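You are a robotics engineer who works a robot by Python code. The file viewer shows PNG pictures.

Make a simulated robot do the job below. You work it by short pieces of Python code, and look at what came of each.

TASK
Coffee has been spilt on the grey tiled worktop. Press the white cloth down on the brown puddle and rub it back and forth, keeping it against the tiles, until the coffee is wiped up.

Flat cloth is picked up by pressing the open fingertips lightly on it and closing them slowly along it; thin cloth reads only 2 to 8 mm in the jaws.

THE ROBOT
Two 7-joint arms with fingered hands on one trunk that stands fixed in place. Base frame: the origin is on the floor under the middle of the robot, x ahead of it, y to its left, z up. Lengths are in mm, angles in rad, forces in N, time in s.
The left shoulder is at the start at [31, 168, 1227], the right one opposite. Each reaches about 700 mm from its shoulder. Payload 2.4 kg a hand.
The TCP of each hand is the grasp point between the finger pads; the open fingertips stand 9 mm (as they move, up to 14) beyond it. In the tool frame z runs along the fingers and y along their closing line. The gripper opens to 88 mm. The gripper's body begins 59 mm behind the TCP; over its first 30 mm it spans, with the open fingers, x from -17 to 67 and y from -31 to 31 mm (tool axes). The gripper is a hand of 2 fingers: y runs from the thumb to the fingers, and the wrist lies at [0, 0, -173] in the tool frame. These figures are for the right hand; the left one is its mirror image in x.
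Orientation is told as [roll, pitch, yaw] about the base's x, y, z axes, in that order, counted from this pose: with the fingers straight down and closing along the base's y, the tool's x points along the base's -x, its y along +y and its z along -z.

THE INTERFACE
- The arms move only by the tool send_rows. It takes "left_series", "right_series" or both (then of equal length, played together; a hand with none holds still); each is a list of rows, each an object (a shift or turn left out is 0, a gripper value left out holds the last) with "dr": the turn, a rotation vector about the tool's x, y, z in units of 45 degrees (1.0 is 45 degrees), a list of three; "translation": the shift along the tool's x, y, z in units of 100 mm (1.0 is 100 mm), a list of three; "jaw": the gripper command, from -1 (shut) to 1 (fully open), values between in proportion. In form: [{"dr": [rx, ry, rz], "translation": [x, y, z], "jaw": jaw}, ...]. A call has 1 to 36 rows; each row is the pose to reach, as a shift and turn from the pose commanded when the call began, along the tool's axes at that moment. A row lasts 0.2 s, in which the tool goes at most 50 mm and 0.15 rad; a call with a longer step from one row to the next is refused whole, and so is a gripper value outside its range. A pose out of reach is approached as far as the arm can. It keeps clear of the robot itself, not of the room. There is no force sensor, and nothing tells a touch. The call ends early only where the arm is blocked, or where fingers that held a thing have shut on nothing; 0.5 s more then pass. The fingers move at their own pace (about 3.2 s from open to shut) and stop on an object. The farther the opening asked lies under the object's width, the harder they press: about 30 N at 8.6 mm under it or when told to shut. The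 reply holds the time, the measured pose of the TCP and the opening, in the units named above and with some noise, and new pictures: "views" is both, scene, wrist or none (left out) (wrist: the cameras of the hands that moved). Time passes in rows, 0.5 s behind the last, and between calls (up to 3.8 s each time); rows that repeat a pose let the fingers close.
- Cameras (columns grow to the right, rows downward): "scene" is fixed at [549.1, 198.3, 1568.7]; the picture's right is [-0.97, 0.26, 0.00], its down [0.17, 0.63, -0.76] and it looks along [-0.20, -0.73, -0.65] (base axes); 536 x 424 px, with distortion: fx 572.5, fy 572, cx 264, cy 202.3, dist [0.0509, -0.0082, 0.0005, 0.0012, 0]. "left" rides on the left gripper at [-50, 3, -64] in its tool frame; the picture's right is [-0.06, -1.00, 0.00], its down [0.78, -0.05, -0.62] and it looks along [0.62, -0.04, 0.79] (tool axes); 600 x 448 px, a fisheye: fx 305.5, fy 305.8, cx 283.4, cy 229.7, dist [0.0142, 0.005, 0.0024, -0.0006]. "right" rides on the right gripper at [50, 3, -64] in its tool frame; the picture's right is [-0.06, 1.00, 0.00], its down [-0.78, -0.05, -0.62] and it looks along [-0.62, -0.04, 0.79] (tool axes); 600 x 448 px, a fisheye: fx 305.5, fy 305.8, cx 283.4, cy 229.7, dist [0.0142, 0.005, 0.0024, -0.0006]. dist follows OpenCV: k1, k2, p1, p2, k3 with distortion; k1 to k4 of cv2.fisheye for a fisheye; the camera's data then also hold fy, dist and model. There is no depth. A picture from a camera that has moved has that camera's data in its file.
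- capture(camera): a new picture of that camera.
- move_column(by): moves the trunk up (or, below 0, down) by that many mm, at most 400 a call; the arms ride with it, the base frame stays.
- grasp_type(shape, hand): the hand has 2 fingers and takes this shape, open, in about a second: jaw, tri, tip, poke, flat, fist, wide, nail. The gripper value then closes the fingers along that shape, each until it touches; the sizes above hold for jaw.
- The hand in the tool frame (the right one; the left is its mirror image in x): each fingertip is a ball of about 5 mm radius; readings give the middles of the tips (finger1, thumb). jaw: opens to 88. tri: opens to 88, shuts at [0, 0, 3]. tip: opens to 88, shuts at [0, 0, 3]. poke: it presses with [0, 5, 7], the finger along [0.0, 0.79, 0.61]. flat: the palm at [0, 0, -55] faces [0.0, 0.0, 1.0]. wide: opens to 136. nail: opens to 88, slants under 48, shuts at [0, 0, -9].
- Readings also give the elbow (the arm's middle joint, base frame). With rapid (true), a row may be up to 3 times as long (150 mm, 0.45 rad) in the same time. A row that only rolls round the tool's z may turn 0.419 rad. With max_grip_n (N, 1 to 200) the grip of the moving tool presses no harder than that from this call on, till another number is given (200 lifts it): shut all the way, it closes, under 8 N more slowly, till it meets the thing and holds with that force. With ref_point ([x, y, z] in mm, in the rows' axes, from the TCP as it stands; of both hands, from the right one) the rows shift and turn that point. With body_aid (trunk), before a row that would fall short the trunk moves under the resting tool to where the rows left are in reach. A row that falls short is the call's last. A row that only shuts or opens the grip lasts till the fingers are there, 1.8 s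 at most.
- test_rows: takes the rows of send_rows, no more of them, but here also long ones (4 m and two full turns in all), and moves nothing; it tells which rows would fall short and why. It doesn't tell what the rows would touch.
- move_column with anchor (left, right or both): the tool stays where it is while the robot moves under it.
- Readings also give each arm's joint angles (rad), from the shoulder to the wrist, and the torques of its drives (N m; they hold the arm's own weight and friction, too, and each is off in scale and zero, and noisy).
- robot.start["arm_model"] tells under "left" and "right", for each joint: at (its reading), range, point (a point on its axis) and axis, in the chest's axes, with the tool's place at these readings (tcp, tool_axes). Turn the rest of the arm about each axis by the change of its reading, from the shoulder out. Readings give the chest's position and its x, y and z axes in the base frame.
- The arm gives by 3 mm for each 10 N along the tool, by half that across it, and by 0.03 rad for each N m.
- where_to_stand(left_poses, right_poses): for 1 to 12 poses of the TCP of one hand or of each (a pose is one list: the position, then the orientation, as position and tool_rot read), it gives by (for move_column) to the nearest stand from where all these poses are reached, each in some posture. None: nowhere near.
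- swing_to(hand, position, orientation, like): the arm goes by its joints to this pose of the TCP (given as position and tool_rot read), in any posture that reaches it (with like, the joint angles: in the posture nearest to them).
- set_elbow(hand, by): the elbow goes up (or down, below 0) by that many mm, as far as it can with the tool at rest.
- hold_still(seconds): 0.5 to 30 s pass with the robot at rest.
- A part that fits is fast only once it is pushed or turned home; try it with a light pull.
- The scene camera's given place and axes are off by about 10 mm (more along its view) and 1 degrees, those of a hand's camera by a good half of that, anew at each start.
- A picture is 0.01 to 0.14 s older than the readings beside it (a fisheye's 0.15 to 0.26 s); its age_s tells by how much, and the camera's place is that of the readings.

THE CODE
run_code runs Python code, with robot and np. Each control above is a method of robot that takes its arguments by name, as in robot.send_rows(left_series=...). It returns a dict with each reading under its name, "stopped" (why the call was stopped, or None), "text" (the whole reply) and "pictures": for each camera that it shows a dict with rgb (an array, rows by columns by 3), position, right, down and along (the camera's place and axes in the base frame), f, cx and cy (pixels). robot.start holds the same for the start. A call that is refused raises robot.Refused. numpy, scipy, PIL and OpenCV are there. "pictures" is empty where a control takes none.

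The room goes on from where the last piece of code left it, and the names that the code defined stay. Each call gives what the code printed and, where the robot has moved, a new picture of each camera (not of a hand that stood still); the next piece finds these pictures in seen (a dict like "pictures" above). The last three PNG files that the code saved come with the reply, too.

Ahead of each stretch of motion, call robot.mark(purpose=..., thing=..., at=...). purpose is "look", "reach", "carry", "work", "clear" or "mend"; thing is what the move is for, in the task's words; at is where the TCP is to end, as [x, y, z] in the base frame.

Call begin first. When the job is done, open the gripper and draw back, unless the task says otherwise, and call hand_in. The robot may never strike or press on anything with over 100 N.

Request:
begin()

```text
The code runs in /workdir/runs/start0.
time: 0.0
left_position: [357.9, -22.1, 1139.9]
left_tool_rot: [0.001, 0.003, -0.001]
left_finger_gap: 88.0
left_shape: jaw
left_fingertips: [[0.4, 49.0, 2.6], [0.0, -49.9, 3.1]]
left_joint angles: [1.606, 0.251, -1.241, 1.702, -1.536, 1.897, -0.117]
left_joint torques: [9.14, -0.25, 3.54, -0.49, -0.04, -0.07, 0.01]
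left_elbow: [296.7, 207.3, 1231.2]
right_position: [226.9, -278.0, 1161.5]
right_tool_rot: [0.0, 0.003, 0.002]
right_finger_gap: 88.1
right_shape: jaw
right_fingertips: [[0.1, 48.6, 3.6], [-1.1, -49.1, 2.9]]
right_joint angles: [0.449, 1.887, -0.045, 2.374, 2.04, -1.611, -0.833]
right_joint torques: [1.39, 8.9, 2.02, -1.74, -0.01, 0.01, 0.09]
right_elbow: [22.5, -424.1, 1312.8]
trunk travel left (down, up): [-456.0, 394.0]
chest position: [13.3, -2.6, 1226.5]
chest axes: [[0.999, 0.0003, -0.0454], [-0.0002, 1.0, 0.0014], [0.0454, -0.0014, 0.999]]
at 0 s; pictures: scene, right, left
```

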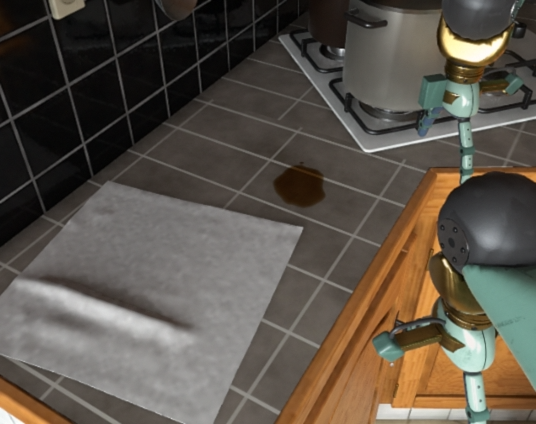

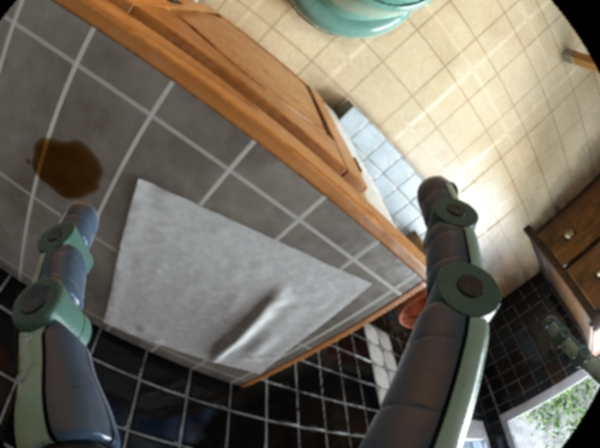

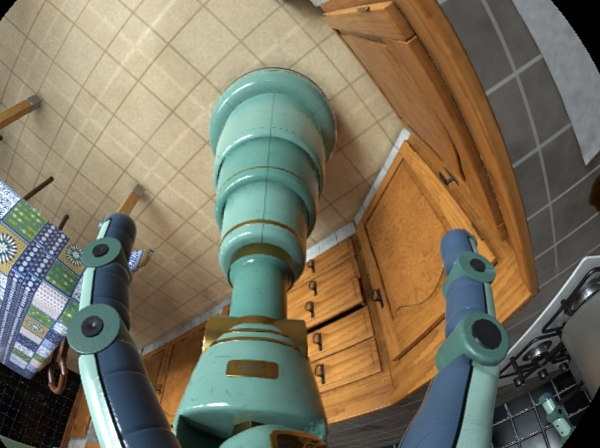

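```python
import cv2, json
from PIL import Image
S=robot.start
print(S.keys())
for k,p in S['pictures'].items():
    print(k,{a:b for a,b in p.items() if a!='rgb'})
    im=Image.fromarray(p['rgb']); im=im.resize((im.width*2,im.height*2),Image.LANCZOS); im.save(k+'0.png')
print(S['arm_model'])
```

```text
dict_keys(['stopped', 'text', 'time', 'left_position', 'left_tool_rot', 'left_finger_gap', 'left_shape', 'left_fingertips', 'left_joint angles', 'left_joint torques', 'left_elbow', 'right_position', 'right_tool_rot', 'right_finger_gap', 'right_shape', 'right_fingertips', 'right_joint angles', 'right_joint torques', 'right_elbow', 'trunk travel left (down, up)', 'chest position', 'chest axes', 'pictures', 'arm_model'])
scene {'position': array([ 549.1,  198.3, 1568.7]), 'right': array([-0.9662,  0.2579,  0.    ]), 'down': array([ 0.1688,  0.6323, -0.7561]), 'along': array([-0.195 , -0.7305, -0.6544]), 'f': 572.5, 'cx': 264.0, 'cy': 202.3, 'fy': 572.0, 'dist': array([ 0.0509, -0.0082,  0.0005,  0.0012,  0.    ]), 'model': 'radial', 'age_s': 0.021}
right {'position': array([ 176.1, -273.6, 1225.8]), 'right': array([6.110e-02, 9.981e-01, 6.000e-04]), 'down': array([ 0.785 , -0.0484,  0.6177]), 'along': array([ 0.6165, -0.0374, -0.7865]), 'f': 305.5, 'cx': 283.4, 'cy': 229.7, 'fy': 305.8, 'dist': array([ 0.0142,  0.005 ,  0.0024, -0.0006]), 'model': 'fisheye', 'age_s': 0.2}
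left {'position': array([ 408.3,  -20.8, 1205.1]), 'right': array([ 0.0629, -0.9981, -0.0016]), 'down': array([-0.7826, -0.0502,  0.6206]), 'along': array([-0.6193, -0.0378, -0.7842]), 'f': 305.5, 'cx': 283.4, 'cy': 229.7, 'fy': 305.8, 'dist': array([ 0.0142,  0.005 ,  0.0024, -0.0006]), 'model': 'fisheye', 'age_s': 0.163}
{'left': {'at': [1.60623, 0.25203, -1.24058, 1.70152, -1.53554, 1.897, -0.11711], 'range': [[-1.15192, 2.96706], [-0.40143, 2.56563], [-2.56563, 2.56563], [0.03491, 2.51327], [-2.86234, 2.86234], [-2.00713, 2.00713], [-3.00197, 3.00197]], 'point': [[16.7, 105.4, 0.1], [16.7, 169.5, 0.1], [95.2, 189.8, 3.0], [284.5, 211.8, 19.1], [319.3, 140.2, 47.4], [335.5, -19.4, 102.8], [338.1, -19.5, 47.9]], 'axis': [[-0.0001, -1.0, 0.0014], [-0.038, 0.0014, 0.9993], [-0.9677, -0.2494, -0.0365], [0.1168, -0.3153, -0.9418], [-0.0954, 0.9403, -0.3266], [0.9921, 0.1168, 0.0465], [-0.047, 0.0014, 0.9989]], 'slides': [False, False, False, False, False, False, False], 'tcp': [343.6, -19.6, -70.1], 'tool_axes': [[-0.9989, 0.0, -0.047], [0.0001, 1.0, -0.0014], [0.047, -0.0014, -0.9989]]}, 'right': {'at': [0.44872, 1.8874, -0.0452, 2.37417, 2.04081, -1.61129, -0.83217], 'range': [[-1.15192, 2.96706], [-0.40143, 2.56563], [-2.56563, 2.56563], [0.03491, 2.51327], [-2.86234, 2.86234], [-2.00713, 2.00713], [-3.00197, 3.00197]], 'point': [[16.7, -102.0, 0.4], [16.7, -166.1, 0.5], [5.7, -243.2, 23.3], [5.2, -423.3, 87.5], [79.4, -387.9, 106.6], [204.1, -273.5, 119.0], [206.7, -273.6, 64.1]], 'axis': [[-0.0001, -1.0, 0.0014], [-0.8998, -0.0005, -0.4362], [-0.1359, -0.9499, 0.2814], [-0.3734, 0.3122, 0.8736], [0.7349, 0.6742, 0.0732], [0.6738, -0.7382, 0.0333], [0.0467, -0.0024, -0.9989]], 'slides': [False, False, False, False, False, False, False], 'tcp': [212.2, -273.9, -53.9], 'tool_axes':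 [[-0.9989, -0.0019, -0.0467], [-0.0018, 1.0, -0.0025], [0.0467, -0.0024, -0.9989]]}}
at 0 s; pictures: scene0.png, right0.png, left0.png
```

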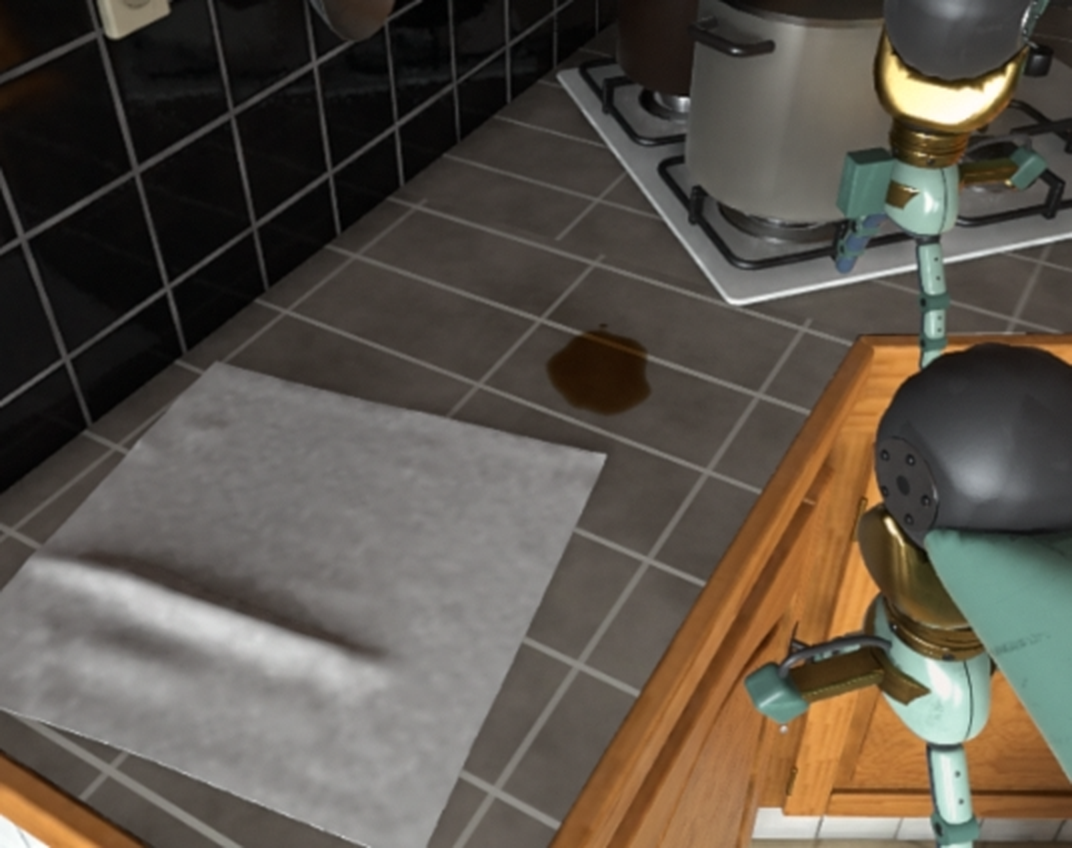

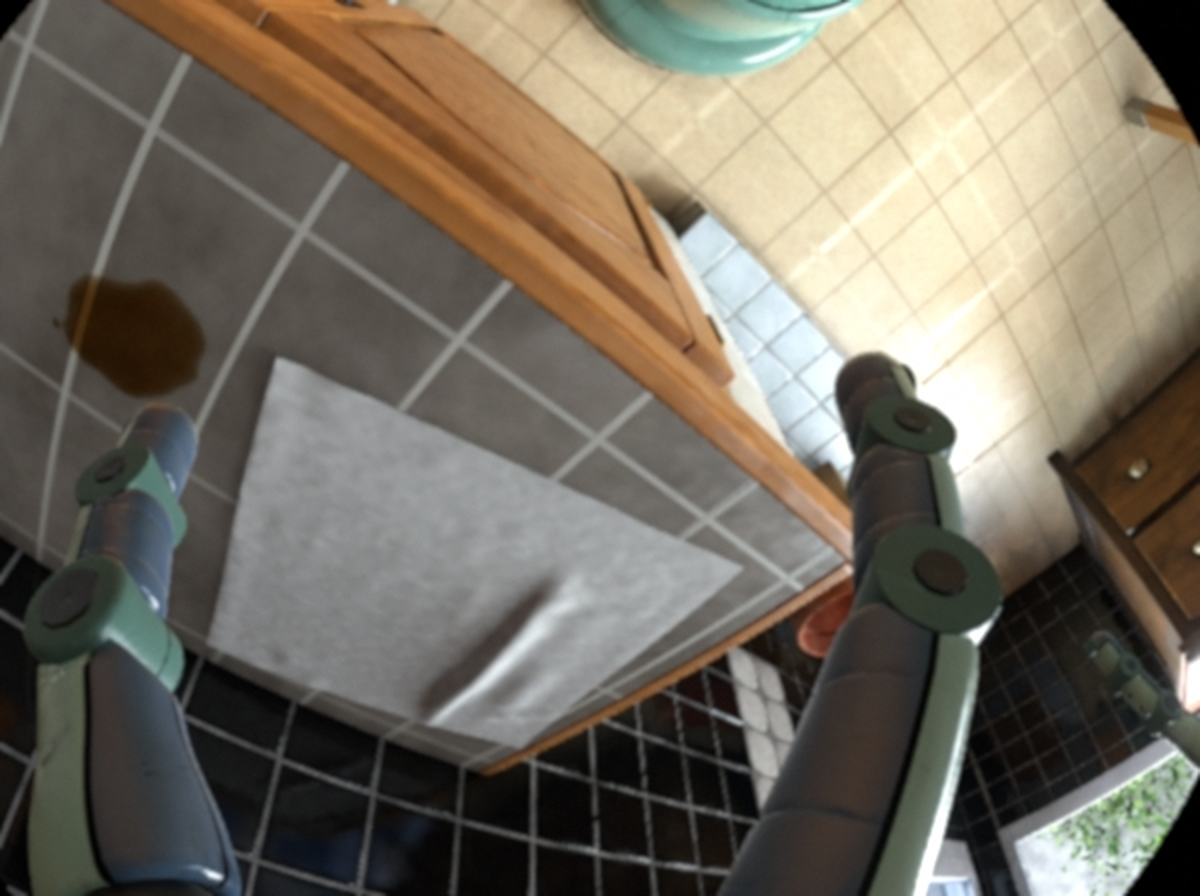

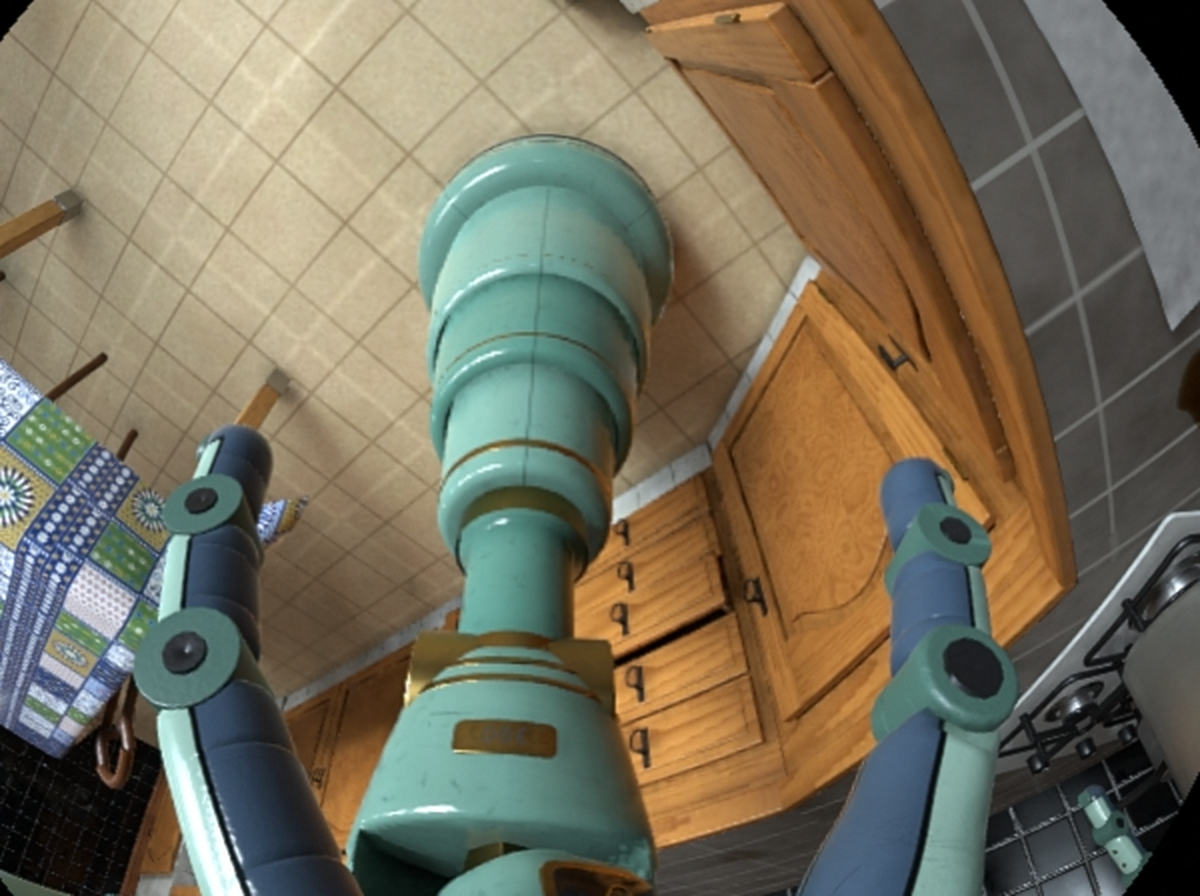

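```python
def ray(p,u,v):
    K=np.array([[p['f'],0,p['cx']],[0,p.get('fy',p['f']),p['cy']],[0,0,1.]])
    pt=np.array([[[u,v]]],float)
    if p['model']=='fisheye':
        xd=(u-p['cx'])/K[0,0]; yd=(v-p['cy'])/K[1,1]; td=np.hypot(xd,yd); t=td; k=p['dist']
        for i in range(30): t=td/(1+k[0]*t**2+k[1]*t**4+k[2]*t**6+k[3]*t**8)
        s=np.sin(t)/max(td,1e-9); d=p['right']*xd*s+p['down']*yd*s+p['along']*np.cos(t)
    else:
        x,y=cv2.undistortPoints(pt,K,np.array(p['dist']))[0,0]
        d=p['right']*x+p['down']*y+p['along']
    return np.array(p['position'],float),d/np.linalg.norm(d)
def proj(p,X):
    d=np.array(X,float)-p['position']; c=np.array([d@p['right'],d@p['down'],d@p['along']])
    K=np.array([[p['f'],0,p['cx']],[0,p.get('fy',p['f']),p['cy']],[0,0,1.]])
    if p['model']=='fisheye':
        r=np.hypot(c[0],c[1]); t=np.arctan2(r,c[2]); k=p['dist']; td=t*(1+k[0]*t**2+k[1]*t**4+k[2]*t**6+k[3]*t**8)
        return np.array([K[0,0]*td*c[0]/r+K[0,2],K[1,1]*td*c[1]/r+K[1,2]])
    return cv2.projectPoints(c.reshape(1,3),np.zeros(3),np.zeros(3),K,np.array(p['dist']))[0].ravel()
def tri(rs):
    A=np.zeros((3,3));b=np.zeros(3)
    for o,d in rs:
        M=np.eye(3)-np.outer(d,d);A+=M;b+=M@o
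    X=np.linalg.solve(A,b)
    return X,[round(float(np.linalg.norm(np.cross(X-o,d))),1) for o,d in rs]
def onz(p,u,v,z):
    o,d=ray(p,u,v); return o+d*(z-o[2])/d[2]
P0=S['pictures']
h=lambda a:((a[0]+.5)/2-.5,(a[1]+.5)/2-.5)
M={'A':((606,455),(277,357),(1172,330)),'B':((217,362),(209,641),None),'pud':((600,371),(135,335),None),
't1':((759,394),(153,128),None),'t2':((709,472),(303,230),(1100,406)),'t3':((651,561),(459,340),(1078,295)),'t4':((580,665),(598,439),(1033,146)),'t5':((494,791),(706,518),None),'t6':((541,319),(66,388),None),'spot':((603,326),(57,322),None),
'ridge_end':((385,672),(572,590),None),'ridge_end2':((35,565),(432,722),None)}
for k,m in M.items():
    rs=[ray(P0[c],*h(a)) for c,a in zip(['scene','right','left'],m) if a]
    print(k,*tri(rs[:2]), tri(rs) if len(rs)>2 else '')
```

```text
A [ 315.73899328 -444.1830889   932.81556375] [6.3, 6.3] (array([ 321.39641561, -449.31256665,  926.30414742]), [10.9, 4.8, 9.3])
B [ 611.62288631 -650.5173607   927.59494787] [2.8, 2.8] 
pud [ 288.1877311  -540.75551434  936.33281265] [3.5, 3.5] 
t1 [ 172.34944533 -472.1763224   943.71324318] [6.9, 6.9] 
t2 [ 243.6291812  -406.39133344  931.87760643] [7.9, 7.9] (array([ 248.35049374, -413.20196727,  922.61569087]), [13.3, 5.0, 10.4])
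t3 [ 318.13210922 -335.46952275  924.85706532] [8.4, 8.4] (array([ 323.85534903, -338.20493657,  920.87955229]), [13.1, 5.4, 9.7])
t4 [ 395.07849554 -262.52218396  918.88011593] [7.6, 7.6] (array([ 400.40168313, -263.52835827,  918.48555993]), [11.8, 4.7, 9.0])
t5 [ 473.74442982 -187.96939026  913.40010931] [6.8, 6.8] 
t6 [ 317.38525267 -626.86052407  936.00931868] [2.6, 2.6] 
spot [ 266.99923304 -598.09686942  940.75044903] [4.1, 4.1] 
ridge_end [ 525.21931844 -285.53905808  928.79024747] [8.1, 8.1] 
ridge_end2 [ 756.70686992 -450.44286471  921.20955315] [4.5, 4.5]
at 0 s; pictures: none, as the robot has not moved
```

```python
def avg(cam,n=6):
    ps=[robot.capture(camera=cam)['pictures'][cam] for i in range(n)]
    p=dict(ps[-1]); p['rgb']=np.mean([q['rgb'].astype(float) for q in ps],0).round().astype(np.uint8)
    for k in ['position','right','down','along']: p[k]=np.mean([q[k] for q in ps],0)
    return p
def crop(p,box,s,name,gam=1.0,pts=None):
    a=p['rgb'] if isinstance(p,dict) else p
    a=(255*(a/255.)**gam).astype(np.uint8)
    x0,y0,x1,y1=box
    im=cv2.resize(a[y0:y1,x0:x1],None,fx=s,fy=s,interpolation=cv2.INTER_CUBIC)
    if pts is not None:
        for q in pts: cv2.circle(im,(int(round((q[0]-x0+.5)*s-.5)),int(round((q[1]-y0+.5)*s-.5))),3,(255,0,0),-1)
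    Image.fromarray(im).save(name)
PA={c:avg(c,4) for c in ['scene','right','left']}
for c in PA: print(c,PA[c]['position'])
from scipy.spatial.transform import Rotation as Ro
R0=np.diag([-1.,1,-1])
def Rt(rpy): return Ro.from_euler('xyz',rpy).as_matrix()@R0
tips=[]
for hnd in ['left','right']:
    R=Rt(S[hnd+'_tool_rot'])
    for t in S[hnd+'_fingertips']:
        X=np.array(S[hnd+'_position'])+R@np.array(t); tips.append(X); print(hnd,X,proj(PA['scene'],X),proj(PA[hnd],X))
crop(PA['scene'],(380,40,536,220),6,'a.png',0.8,[proj(PA['scene'],X) for X in tips])
crop(PA['right'],(0,0,600,448),2,'b.png',0.8,[proj(PA['right'],X) for X in tips])
crop(PA['left'],(0,0,600,448),2,'c.png',0.8,[proj(PA['left'],X) for X in tips])
```

```text
scene [ 549.1  198.3 1568.7]
right [ 176.1 -273.6 1225.8]
left [ 408.3  -20.8 1205.1]
left [ 357.54135159   26.90295865 1137.35021277] [448.13205565 444.28284064] [114.81943399 214.00095146]
left [ 357.84065346  -71.99684065 1136.75011573] [392.18625247 339.5841514 ] [438.45350419 228.5420654 ]
right [ 226.69200075 -229.4003188  1157.9003162 ] [443.90711603 189.60088029] [441.91833739 215.01151499]
right [ 228.08949281 -327.09771921 1158.59671305] [404.51155225 140.99985143] [122.54570478 235.75342397]
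at 0 s; pictures: a.png, b.png, c.png
```

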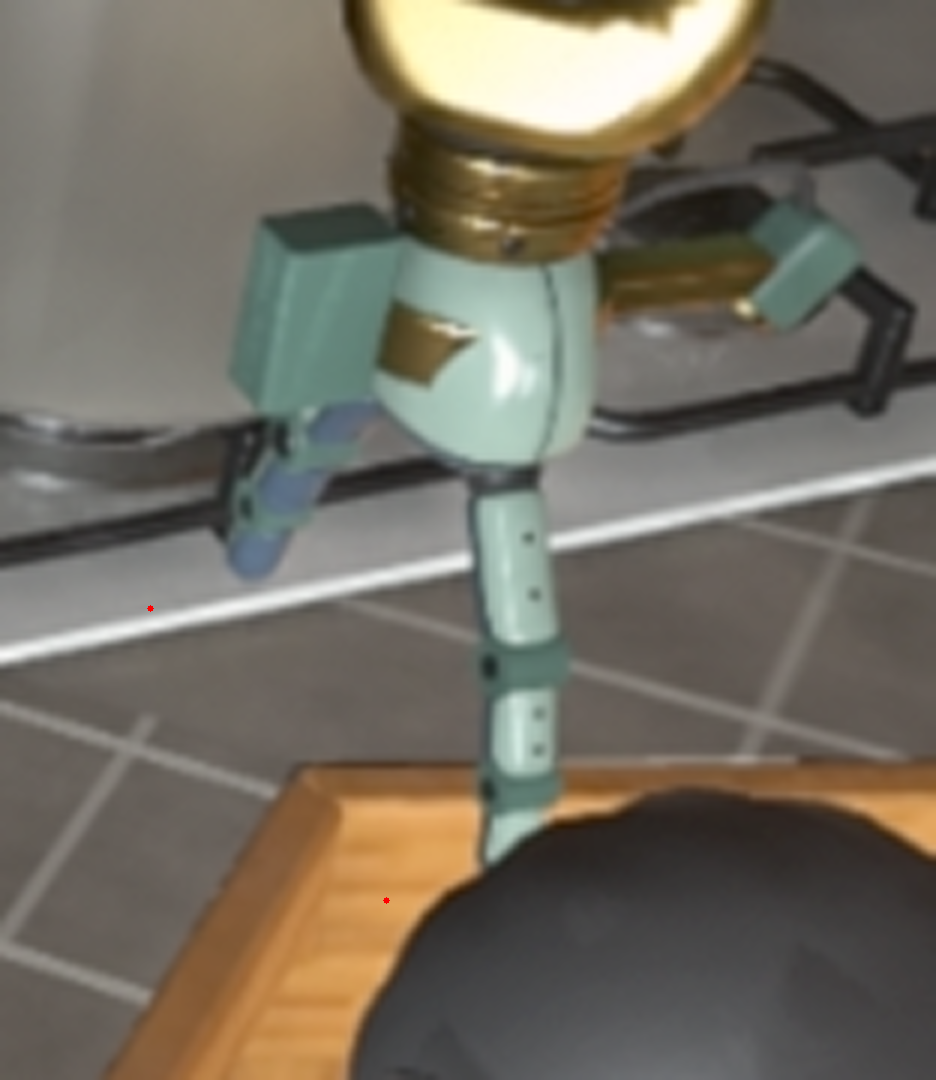

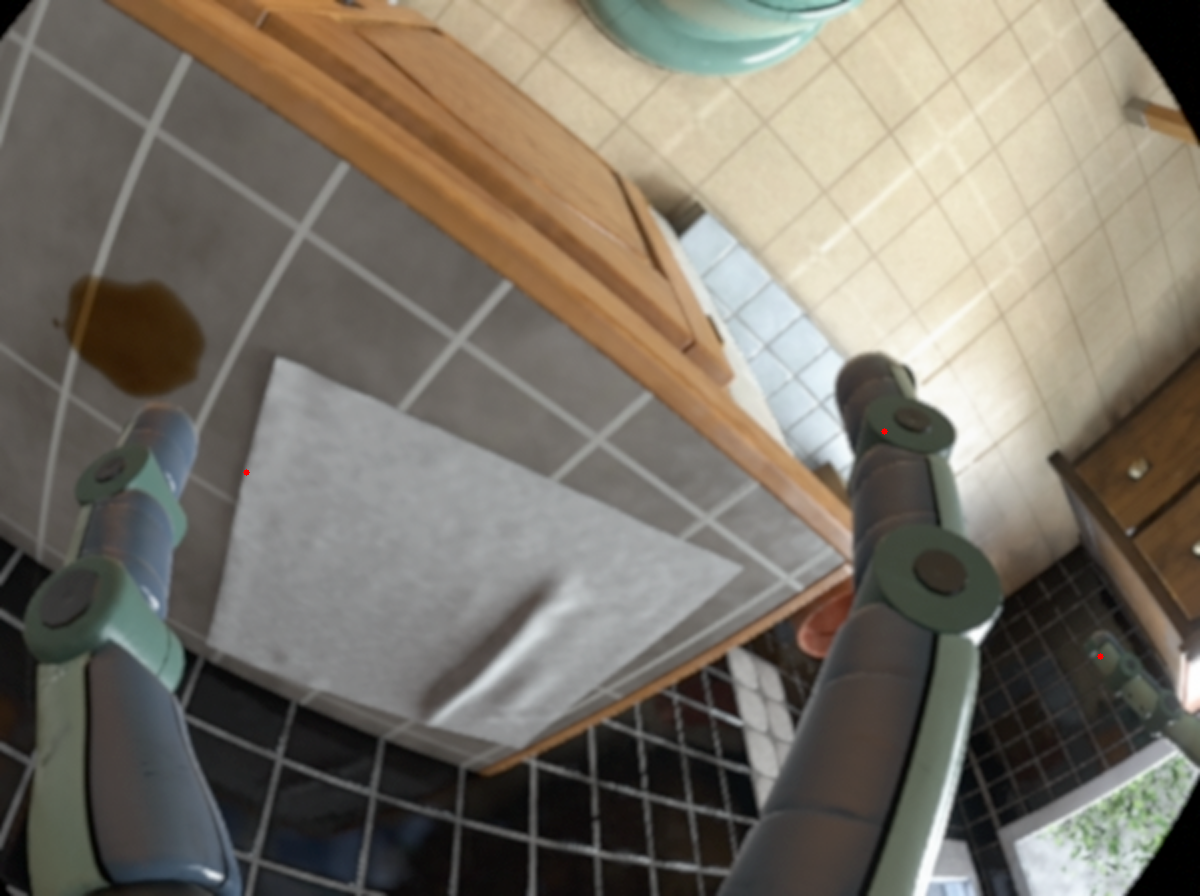

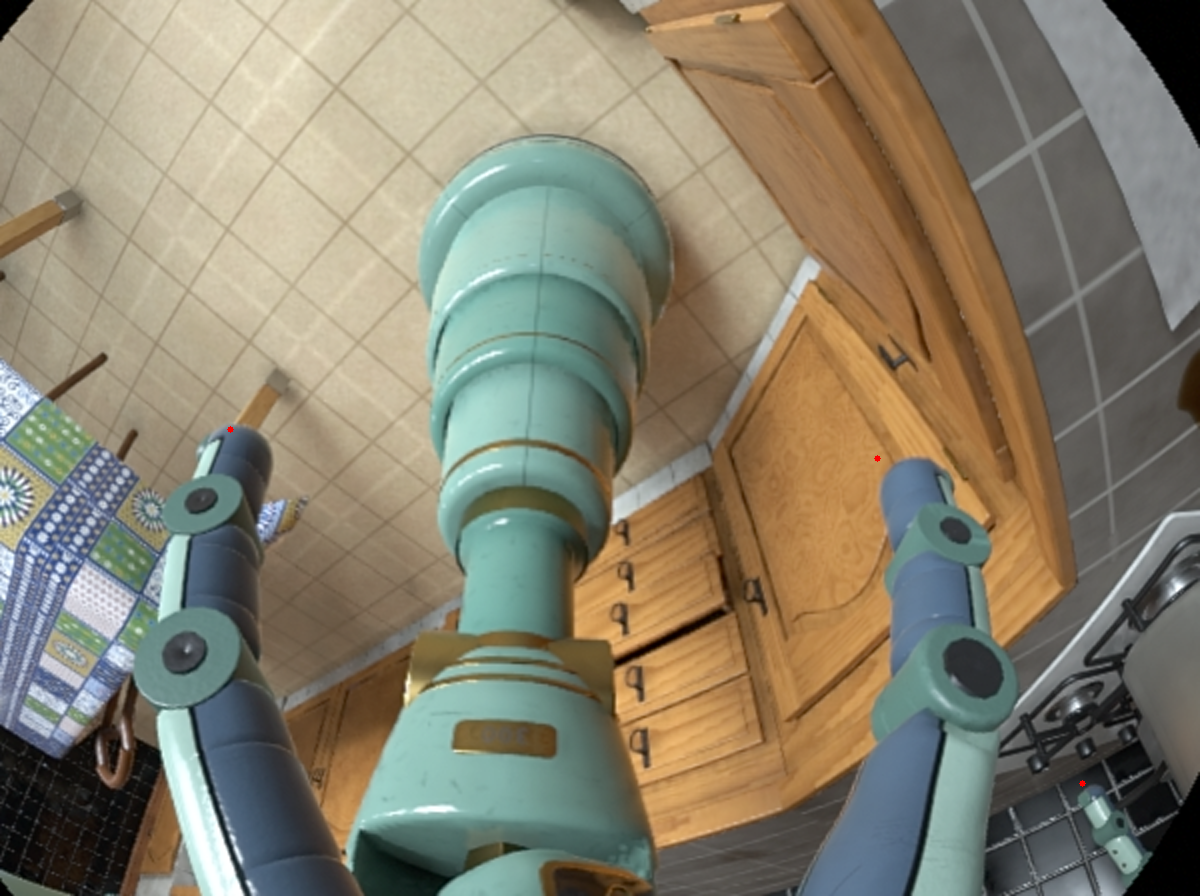

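```python
from scipy.optimize import least_squares
def adj(p,x):
    q=dict(p); B=np.stack([p['right'],p['down'],p['along']],1)
    U,_,Vt=np.linalg.svd(B);B=U@Vt
    q['position']=p['position']+B@x[:3]; B2=B@Ro.from_rotvec(x[3:6]).as_matrix()
    q['right'],q['down'],q['along']=B2.T
    return q
cams=['scene','right','left']
views={c:(c,PA[c]) for c in cams}
known=[('scene',tips[3],(421.1,132.6),1.0),('scene',tips[2],(463.7,182.6),2),('right',tips[3],h((163,437)),3),('right',tips[2],h((870,386)),3),('right',tips[1],h((1101,646)),2),
('left',tips[0],h((240,457)),3),('left',tips[1],h((912,489)),3),('left',tips[2],h((1091,797)),2)]
obs={}
for k in ['A','B','t1','t2','t3','t4','t5','t6','spot']:
    obs[k]={c:h(a) for c,a in zip(cams,M[k]) if a}
obs['t1']['left']=h((1110,487))
def BA(verbose=True):
    names=list(obs)
    def res(x):
        C={v:adj(p,x[6*cams.index(c):6*cams.index(c)+6]) for v,(c,p) in views.items()}
        r=[]
        for i,c in enumerate(cams):
            s=1 if c=='scene' else .6
            r+=list(x[6*i:6*i+3]/(np.array([10,10,15])*s))+list(x[6*i+3:6*i+6]/(0.0175*s))
        for v,X,uv,s in known: r+=list((proj(C[v],X)-uv)/s)
        for j,k in enumerate(names):
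            X=[x[19+2*j],x[20+2*j],x[18]+(2 if k[0] in 'ABCD' else 0)]
            for v,uv in obs[k].items(): r+=list((proj(C[v],X)-uv)/0.8)
        return np.array(r)
    x0=np.r_[np.zeros(18),920,np.concatenate([onz(views[list(obs[k])[0]][1],*list(obs[k].values())[0],920)[:2] for k in names])]
    s=least_squares(res,x0,x_scale='jac')
    cov=np.linalg.inv(s.jac.T@s.jac)
    if verbose:
        print('z',s.x[18],np.sqrt(cov[18,18]),'cost',s.cost); print(s.x[:18].reshape(3,6).round(3)); print(s.fun.round(1))
        for j,k in enumerate(names): print(k,s.x[19+2*j:21+2*j].round(1))
    return {c:s.x[6*i:6*i+6] for i,c in enumerate(cams)},s.x[18]
np.set_printoptions(suppress=True,linewidth=160)
CX,ZT=BA()
def ortho(p,z,x0,x1,y0,y1,s=1.0):
    # picture: up = +x, left = +y
    xs=np.arange(x1,x0,-1/s); ys=np.arange(y1,y0,-1/s)
    X,Y=np.meshgrid(xs,ys,indexing='ij'); D=np.stack([X,Y,np.full_like(X,z)],-1)-p['position']
    c=np.stack([D@p['right'],D@p['down'],D@p['along']],-1)
    if p['model']=='fisheye':
        r=np.hypot(c[...,0],c[...,1]); t=np.arctan2(r,c[...,2]); k=p['dist']; td=t*(1+k[0]*t**2+k[1]*t**4+k[2]*t**6+k[3]*t**8)
        u=p['f']*td*c[...,0]/r+p['cx']; v=p['fy']*td*c[...,1]/r+p['cy']
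    else:
        a=c[...,0]/c[...,2];b=c[...,1]/c[...,2];r2=a*a+b*b;k=p['dist'];f=1+k[0]*r2+k[1]*r2**2
        u=p['f']*(a*f+2*k[2]*a*b+k[3]*(r2+2*a*a))+p['cx']; v=p['fy']*(b*f+k[2]*(r2+2*b*b)+2*k[3]*a*b)+p['cy']
    im=cv2.remap(p['rgb'],u.astype(np.float32),v.astype(np.float32),cv2.INTER_CUBIC)
    im=(255*(im/255.)**0.75).astype(np.uint8)
    for x in range(int(np.ceil(x0/100)*100),int(x1),100):
        for y in range(int(np.ceil(y0/100)*100),int(y1),100):
            q=(int((y1-y)*s),int((x1-x)*s)); cv2.drawMarker(im,q,(0,255,255),cv2.MARKER_CROSS,8); cv2.putText(im,f'{x},{y}',(q[0]+3,q[1]-3),0,0.35,(0,255,255))
    return im
for c in ['scene','right']:
    Image.fromarray(ortho(adj(PA[c],CX[c]),ZT,-50,900,-1000,-50,1.0)).save('o_'+c+'.png')
```

```text
z 918.5273007457636 2.406036363402294 cost 10.40942866108156
[[-0.836  1.592 22.239 -0.006 -0.02   0.007]
 [ 7.489  4.776  9.908 -0.004  0.009  0.006]
 [-4.303 -4.654  3.878 -0.002  0.002 -0.003]]
[-0.1  0.2  1.5 -0.4 -1.1  0.4  1.2  0.8  1.1 -0.4  0.8  0.5 -0.7 -0.8  0.4 -0.1  0.2 -0.3  0.8  0.1  0.2  0.1  0.5  0.6 -0.7 -0.   0.4  0.3 -0.   0.1 -0.1
 -0.1 -0.1 -0.5 -0.  -0.1 -0.1 -0.8  0.2 -0.8  0.   0.7 -0.6  0.3 -0.1  0.1  0.1  0.3  0.1  0.9 -0.5 -0.3  0.2 -0.3 -0.2  0.  -1.1 -0.3  0.3 -0.9 -0.1 -0.
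 -0.3  0.1  0.1 -0.3  0.1  0.1  0.4 -0.2  0.1  0.8  0.7  0.3 -0.3  0.8  0.  -0.4  0.3 -0. ]
A [ 333.8 -444.7]
B [ 628.5 -647.2]
t1 [ 187.2 -483.3]
t2 [ 261.6 -407.4]
t3 [ 335.8 -332.4]
t4 [ 410.2 -257.9]
t5 [ 485.3 -183.9]
t6 [ 336.2 -634.1]
spot [ 285.  -610.5]
at 0 s; pictures: o_scene.png, o_right.png
```

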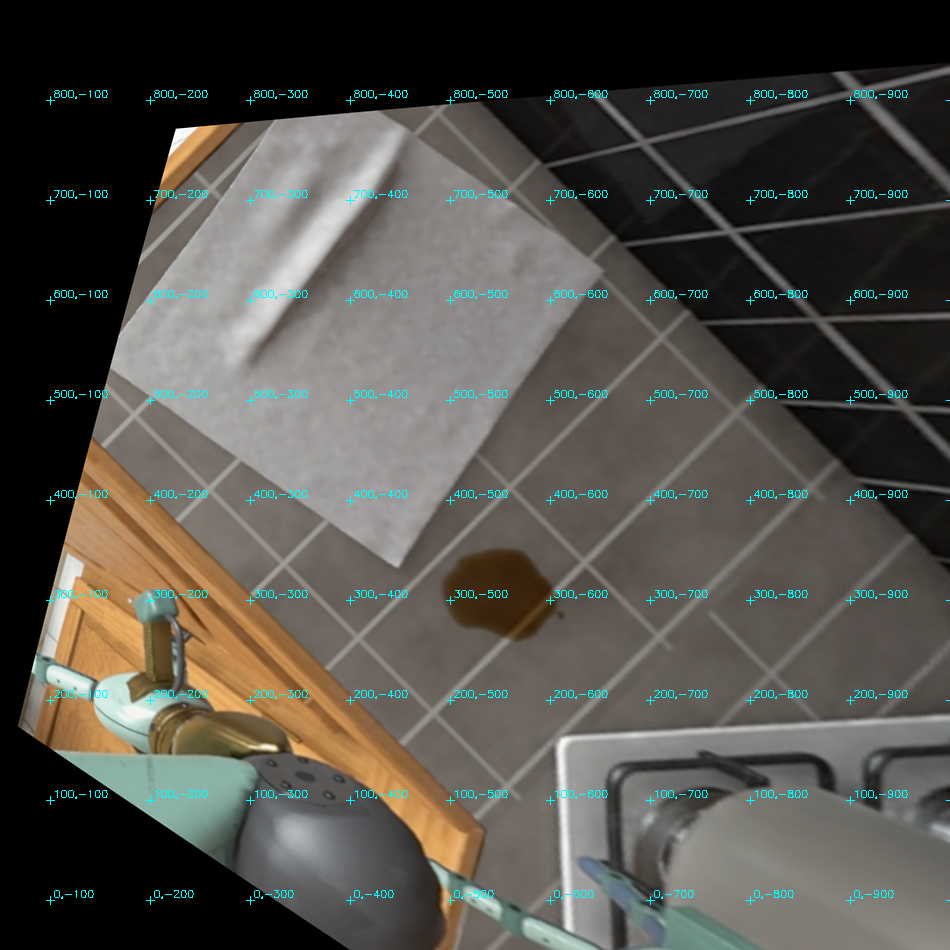

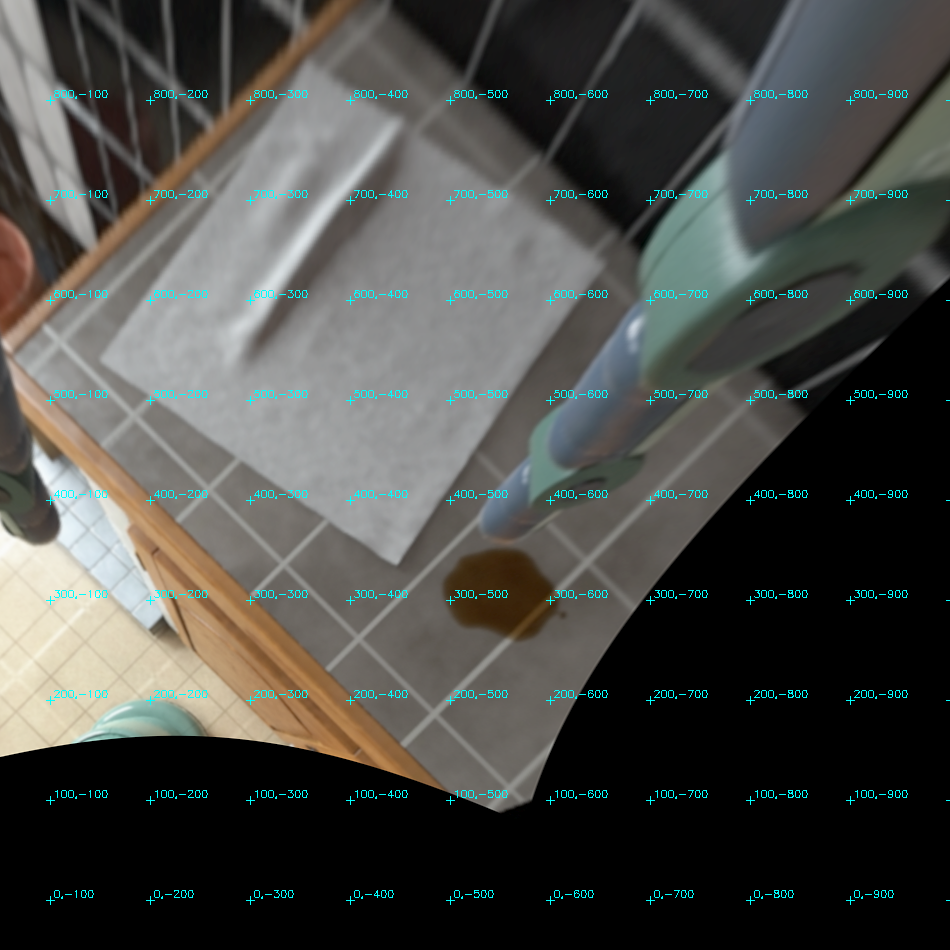

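```python
sc=adj(PA['scene'],CX['scene']); lf=adj(PA['left'],CX['left']); rt=adj(PA['right'],CX['right'])
print('hob corner',tri([ray(sc,*h((733,300))),ray(lf,*h((1168,515)))]))
print('burner',onz(sc,*h((785,212)),945), onz(lf,*h((1180,605)),945))
for z in (960,975): print('pot bottom rim',[onz(sc,*h(a),z).round() for a in [(687,165),(710,195),(760,217),(820,222)]], [onz(lf,*h(a),z).round() for a in [(1125,675),(1150,620),(1195,590)]])
for z in (1090,1120,1150): print('handle',onz(sc,*h((745,52)),z).round(),onz(sc,*h((700,32)),z).round(),'rim',onz(sc,*h((820,22)),z).round(),onz(sc,*h((730,3)),z).round())
print('ridge',tri([ray(sc,*h((40,560))),ray(rt,*h((430,719)))]))
def rpy_of(R): return Ro.from_matrix(R@R0.T).as_euler('xyz')
def Rw(yaw,tilt): return Rt([0,-np.radians(tilt),np.radians(yaw)])
print(Rw(-40,15)[:,2])
for tilt in (0,10,15,20):
    ps=[[487,-410,928,0,-np.radians(tilt),np.radians(-35)]]+[[x,y,926,0,-np.radians(tilt),np.radians(-45)] for x,y in [(306,-548),(360,-600),(290,-630),(240,-560),(250,-490),(370,-500)]]
    print(tilt,robot.where_to_stand(right_poses=ps)['text'])
    print(' ridge',robot.where_to_stand(right_poses=[[590,-318,930,0,-np.radians(tilt),np.radians(-35)]])['text'])
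crop(PA['scene'],(260,0,536,220),4,'a.png',0.7)
```

```text
hob corner (array([ 155.76669703, -618.48562825,  915.66199861]), [0.1, 0.1])
burner [  69.7833061  -704.76996258  945.        ] [  43.3979114  -745.33400487  945.        ]
pot bottom rim [array([ 140., -794.,  960.]), array([ 139., -732.,  960.]), array([ 108., -681.,  960.]), array([  57., -657.,  960.])] [array([ -70., -734.,  960.]), array([  46., -659.,  960.]), array([  88., -708.,  960.])]
pot bottom rim [array([ 150., -769.,  975.]), array([ 149., -709.,  975.]), array([ 119., -659.,  975.]), array([  70., -636.,  975.])] [array([ -40., -689.,  975.]), array([  68., -619.,  975.]), array([ 109., -665.,  975.])]
handle [ 106. -761. 1090.] [ 130. -815. 1090.] rim [  12. -802. 1090.] [  77. -871. 1090.]
handle [ 134. -700. 1120.] [ 157. -751. 1120.] rim [  46. -738. 1120.] [ 107. -803. 1120.]
handle [ 163. -639. 1150.] [ 184. -686. 1150.] rim [  81. -674. 1150.] [ 138. -735. 1150.]
ridge (array([ 762.39478541, -444.78969632,  921.9767072 ]), [1.9, 1.9])
[ 0.19826689 -0.16636568 -0.96592583]
0 by: None
 ridge by: None
10 by: None
 ridge by: None
15 by: -200.0
 ridge by: None
20 by: -200.0
 ridge by: None
at 0 s; pictures: scene, a.png
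```

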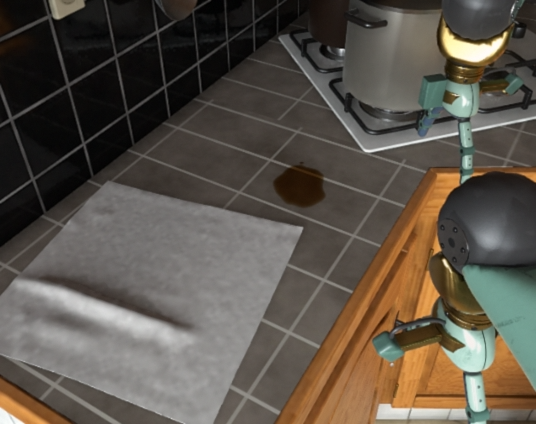

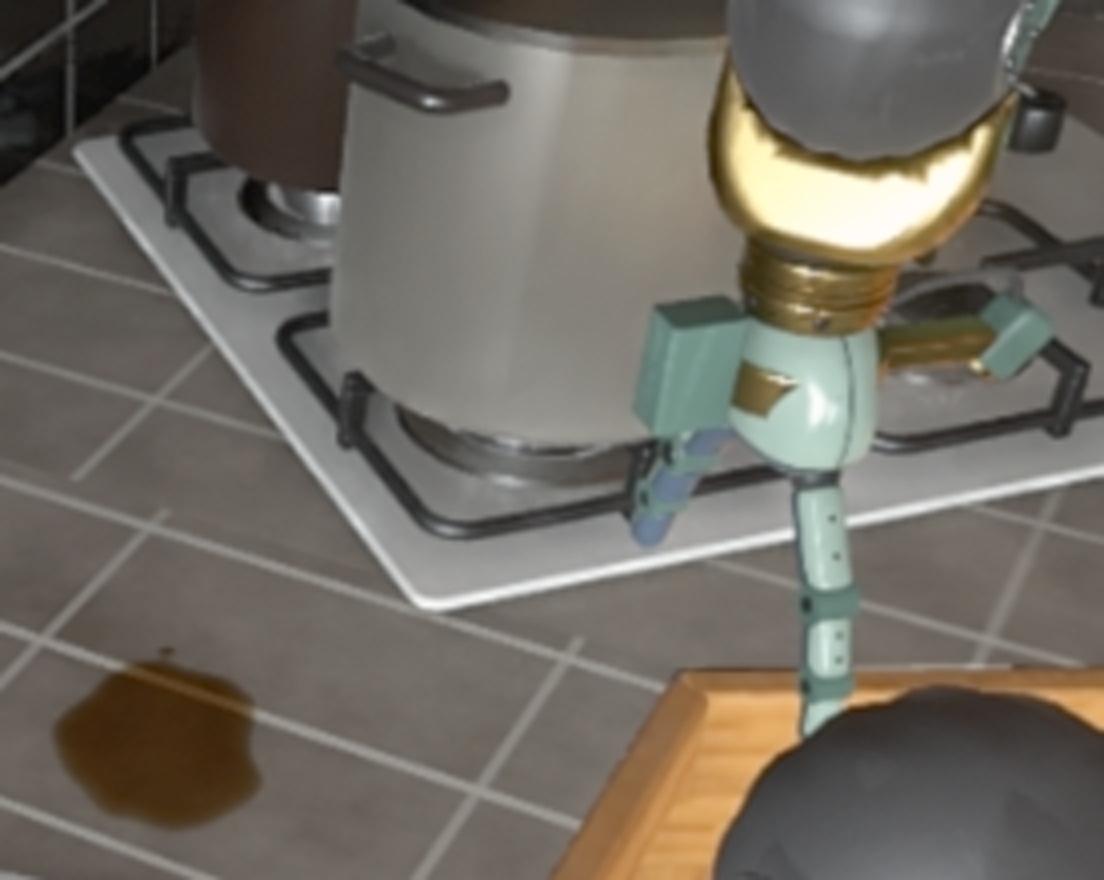

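```python
AM=S['arm_model']['right']
pts=np.array(AM['point']); print('upper',np.linalg.norm(pts[3]-pts[1]),'fore',np.linalg.norm(pts[5]-pts[3]))
def fk(q,st=S):
    T=np.eye(4); out=[]
    for i in range(7):
        a=np.array(AM['axis'][i]);a/=np.linalg.norm(a);p=pts[i]
        out.append(T[:3,:3]@p+T[:3,3])
        R=Ro.from_rotvec(a*(q[i]-AM['at'][i])).as_matrix();Ti=np.eye(4);Ti[:3,:3]=R;Ti[:3,3]=p-R@p;T=T@Ti
    C=np.array(st['chest axes']).T;c=np.array(st['chest position'])
    return c+C@(T[:3,:3]@np.array(AM['tcp'])+T[:3,3]),C@T[:3,:3]@np.array(AM['tool_axes']).T,[c+C@o for o in out]
print(fk(S['right_joint angles']))
for e in (0.035,.2,.4,.6,.8,1.,1.2):
    q=list(AM['at']);q[3]=e;o=fk(q)[2];print(e,np.linalg.norm(o[5]-o[1]).round())
for tilt in (10,15,20,25,30):
    out=[]
    for x,y,yaw in [(487,-410,-35),(460,-410,-35),(306,-548,-50),(360,-600,-50),(290,-630,-50)]:
        out.append(robot.where_to_stand(right_poses=[[x,y,926,0,-np.radians(tilt),np.radians(yaw)]])['text'])
        w=np.array([x,y,926])-173*Rw(yaw,tilt)[:,2]; out.append([round(np.linalg.norm(w-[31,-168,1227+d])) for d in (0,-100,-150)])
    print(tilt,out)
```

```text
upper 271.75925007255967 fore 250.9850593162868
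(array([ 223.11064735, -276.38897236, 1162.70972889]), array([[-1.00001623, -0.00297165,  0.00258685],
       [-0.0029955 ,  1.00000074, -0.00098928],
       [-0.00258816, -0.00102251, -1.00002214]]), [array([  30.02186, -104.59555, 1225.99862]), array([  30.03921721, -168.69569   , 1226.00878192]), array([  20.10646552, -245.84098812, 1249.14631   ]), array([  22.56641722, -426.05239481, 1312.99202127]), array([  97.54176182, -390.65839728, 1328.80715052]), array([ 222.64621576, -276.23314568, 1335.80467521]), array([ 222.82169802, -276.25560098, 1280.84157515])])
0.035 521.0
0.2 523.0
0.4 520.0
0.6 513.0
0.8 500.0
1.0 483.0
1.2 460.0
10 ['by: -200.0', [504, 487, 487], 'by: -200.0', [481, 464, 463], 'by: -100.0', [458, 440, 440], 'by: None', [529, 514, 513], 'by: -100.0', [517, 501, 501]]
15 ['by: -200.0', [490, 473, 472], 'by: -200.0', [468, 449, 448], 'by: -100.0', [445, 426, 425], 'by: -200.0', [516, 499, 499], 'by: -100.0', [504, 487, 486]]
20 ['by: -200.0', [478, 459, 458], 'by: -200.0', [455, 435, 434], 'by: -100.0', [433, 412, 410], 'by: -200.0', [503, 485, 484], 'by: -100.0', [492, 473, 472]]
25 ['by: -200.0', [467, 446, 444], 'by: -100.0', [444, 422, 420], 'by: 0.0', [422, 399, 396], 'by: -200.0', [492, 472, 470], 'by: -200.0', [480, 460, 458]]
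30 ['by: -200.0', [456, 434, 431], 'by: -100.0', [434, 410, 407], 'by: 0.0', [412, 386, 383], 'by: -200.0', [481, 459, 457], 'by: -200.0', [470, 448, 445]]
at 0 s; pictures: scene
```

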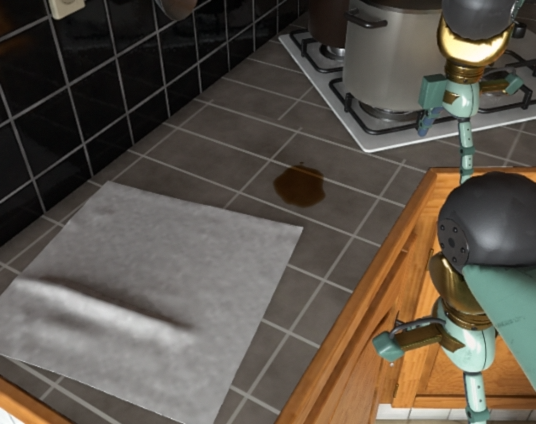

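```python
CMD={'p':np.array(S['right_position'],float),'R':Rt(S['right_tool_rot'])}
def rows_of(poses):
    rows=[]
    for ps in poses:
        p,R=ps[0],ps[1]
        r={'translation':(CMD['R'].T@(np.array(p,float)-CMD['p'])/100).tolist(),'dr':(Ro.from_matrix(CMD['R'].T@R).as_rotvec()/(np.pi/4)).tolist()}
        if len(ps)>2 and ps[2] is not None: r['jaw']=float(ps[2])
        rows.append(r)
    return rows
for tilt in (10,15,20,25):
    ps=[([480,-410,1000],Rw(-35,tilt)),([480,-410,926],Rw(-35,tilt))]+[([x,y,926],Rw(-50,tilt)) for x,y in [(306,-548),(360,-600),(290,-630),(240,-560),(250,-490),(370,-500)]]
    print(tilt,robot.test_rows(right_series=rows_of(ps))['text'])
```

```text
10 right hand would fall short: row 2, 3, 4, 5 (row 2: joint 1, 2 at its end (1 is at the shoulder); short by 54.0 mm and 0.0 rad; another posture of the arm reaches the last pose; with body_aid the robot looks for a place from which the rows are in reach)
right fingertips at the last pose, as now bent (base frame): [[407.0, -467.0, 924.0], [332.0, -530.0, 924.0]]
15 right hand would fall short: row 2, 3, 4, 5 (row 2: joint 1, 2 at its end (1 is at the shoulder); short by 37.0 mm and 0.0 rad; another posture of the arm reaches the last pose; with body_aid the robot looks for a place from which the rows are in reach)
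right fingertips at the last pose, as now bent (base frame): [[407.0, -468.0, 924.0], [332.0, -530.0, 925.0]]
20 right hand would fall short: row 2, 3, 4, 5 (row 2: joint 1, 2 at its end (1 is at the shoulder); short by 25.0 mm and 0.0 rad; another posture of the arm reaches the last pose; with body_aid the robot looks for a place from which the rows are in reach)
right fingertips at the last pose, as now bent (base frame): [[407.0, -468.0, 924.0], [332.0, -531.0, 925.0]]
25 right hand would fall short: row 2, 4 (row 2: joint 1 at its end (1 is at the shoulder); short by 19.0 mm and 0.0 rad; another posture of the arm reaches the last pose; with body_aid the robot looks for a place from which the rows are in reach)
right fingertips at the last pose, as now bent (base frame): [[407.0, -468.0, 924.0], [332.0, -531.0, 925.0]]
at 0 s; pictures: scene
```

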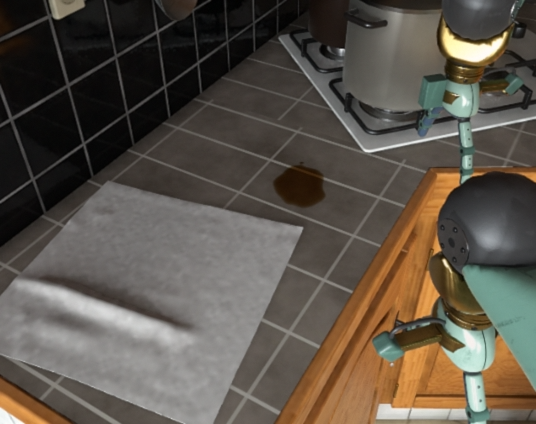

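```python
rg=np.array(AM['range'])
def stand(d):
    return {'chest axes':S['chest axes'],'chest position':np.array(S['chest position'])+[0,0,d]}
def ik(p,R,q0,st=S,ez=None):
    def r(q):
        a,B,o=fk(q,st); e=np.r_[(a-p),200*Ro.from_matrix(B@R.T).as_rotvec(),0.3*(q-np.array(q0))]
        if ez is not None: e=np.r_[e,0.1*(o[3][2]-ez)]
        return e
    s=least_squares(r,np.clip(q0,rg[:,0]+.02,rg[:,1]-.02),bounds=(rg[:,0]+.01,rg[:,1]-.01))
    return s.x,np.linalg.norm(s.fun[:6]),fk(s.x,st)[2][3]
for d in (0,-100):
  for tilt in (15,20):
    q=np.array([1.4,1.0,-1.2,1.0,1.5,-1.3,0.])
    print('d',d,'tilt',tilt)
    for x,y,z,yaw in [(465,-400,1020,-35),(475,-410,926,-35),(306,-548,926,-50),(360,-600,926,-50),(290,-630,926,-50),(240,-560,926,-50),(250,-490,926,-50),(370,-500,926,-50)]:
        best=None
        for q0 in [q,[1.4,1.0,1.2,1.0,1.5,-1.3,0.]]:
            c=ik(np.array([x,y,z]),Rw(yaw,tilt),q0,stand(d),ez=1170+d/2+(z-926)/2)
            if best is None or (c[1]<1 and c[2][1]<best[2][1]-20) or best[1]>1: best=c
        q,e,el=best
        print((x,y,z),q.round(2),round(e,1),el.round())
```

```text
d 0 tilt 15
(465, -400, 1020) [ 1.57  1.09 -1.65  1.28  1.39 -1.27 -0.72] 0.0 [ 180. -395. 1217.]
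(475, -410, 926) [ 1.29  0.96 -1.56  1.02  1.35 -1.06 -0.81] 0.0 [ 200. -374. 1170.]
(306, -548, 926) [-0.05  1.39 -0.17  1.32  1.28 -1.07 -0.85] 0.0 [  52. -434. 1170.]
(360, -600, 926) [ 1.18  1.14 -1.53  0.54  1.72 -0.98 -1.3 ] 0.0 [ 156. -403. 1169.]
(290, -630, 926) [ 0.68  1.35 -0.93  0.76  1.59 -0.99 -1.34] 0.0 [  92. -427. 1170.]
(240, -560, 926) [ 2.26  1.87 -2.48  1.48  1.25 -1.06 -0.92] 0.0 [  -9. -432. 1170.]
(250, -490, 926) [ 2.19  1.89 -2.46  1.78  1.1  -1.13 -0.61] 0.0 [ -16. -431. 1170.]
(370, -500, 926) [ 0.85  1.31 -1.09  1.28  1.26 -1.09 -0.68] 0.0 [ 106. -424. 1170.]
d 0 tilt 20
(465, -400, 1020) [ 1.57  1.13 -1.67  1.38  1.3  -1.21 -0.64] 0.0 [ 170. -401. 1217.]
(475, -410, 926) [ 1.27  1.   -1.56  1.14  1.24 -1.   -0.7 ] 0.0 [ 189. -382. 1170.]
(306, -548, 926) [-0.28  1.38  0.03  1.41  1.17 -1.   -0.76] 0.0 [  41. -434. 1170.]
(360, -600, 926) [ 1.04  1.24 -1.32  0.76  1.51 -0.91 -1.13] 0.0 [ 130. -415. 1169.]
(290, -630, 926) [ 0.33  1.38 -0.58  0.91  1.48 -0.9  -1.22] 0.0 [  71. -432. 1170.]
(240, -560, 926) [ 2.18  1.91 -2.42  1.55  1.15 -0.98 -0.84] 0.0 [ -20. -430. 1170.]
(250, -490, 926) [ 2.14  1.92 -2.44  1.85  0.98 -1.07 -0.53] 0.0 [ -25. -429. 1170.]
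(370, -500, 926) [ 0.75  1.34 -1.01  1.37  1.14 -1.04 -0.57] 0.0 [  96. -426. 1170.]
d -100 tilt 15
(465, -400, 1020) [ 1.93  1.07 -1.82  1.26  1.52 -1.45 -0.77] 0.0 [ 179. -392. 1167.]
(475, -410, 926) [ 1.59  1.05 -1.67  1.18  1.42 -1.27 -0.79] 0.0 [ 189. -389. 1120.]
(306, -548, 926) [ 1.77  1.64 -1.83  1.45  1.4  -1.26 -0.85] 0.0 [  39. -440. 1120.]
(360, -600, 926) [ 1.59  1.31 -1.71  0.81  1.58 -1.21 -1.17] 0.0 [ 127. -423. 1120.]
(290, -630, 926) [ 1.44  1.53 -1.53  0.96  1.56 -1.2  -1.25] 0.0 [  68. -438. 1120.]
(240, -560, 926) [ 1.65  1.86 -1.72  1.6   1.4  -1.25 -0.92] 0.0 [ -21. -435. 1120.]
(250, -490, 926) [ 1.65  1.89 -1.72  1.91  1.31 -1.31 -0.64] 0.0 [ -27. -434. 1120.]
(370, -500, 926) [ 1.53  1.43 -1.6   1.41  1.37 -1.29 -0.68] 0.0 [  94. -433. 1120.]
d -100 tilt 20
(465, -400, 1020) [ 1.96  1.11 -1.86  1.37  1.45 -1.39 -0.7 ] 0.0 [ 168. -399. 1167.]
(475, -410, 926) [ 1.59  1.09 -1.69  1.29  1.33 -1.21 -0.7 ] 0.0 [ 178. -396. 1120.]
(306, -548, 926) [ 1.7   1.68 -1.78  1.54  1.32 -1.19 -0.78] 0.0 [  27. -440. 1120.]
(360, -600, 926) [ 1.58  1.39 -1.7   0.97  1.49 -1.12 -1.07] 0.0 [ 107. -429. 1120.]
(290, -630, 926) [ 1.79  1.6  -1.9   1.09  1.5  -1.11 -1.17] 0.0 [  50. -440. 1121.]
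(240, -560, 926) [ 1.64  1.91 -1.72  1.68  1.32 -1.17 -0.86] 0.0 [ -33. -433. 1120.]
(250, -490, 926) [ 1.64  1.92 -1.73  1.98  1.22 -1.25 -0.57] 0.0 [ -37. -432. 1120.]
(370, -500, 926) [ 1.52  1.47 -1.6   1.5   1.28 -1.24 -0.6 ] 0.0 [  84. -435. 1120.]
at 0 s; pictures: none, as the robot has not moved
```

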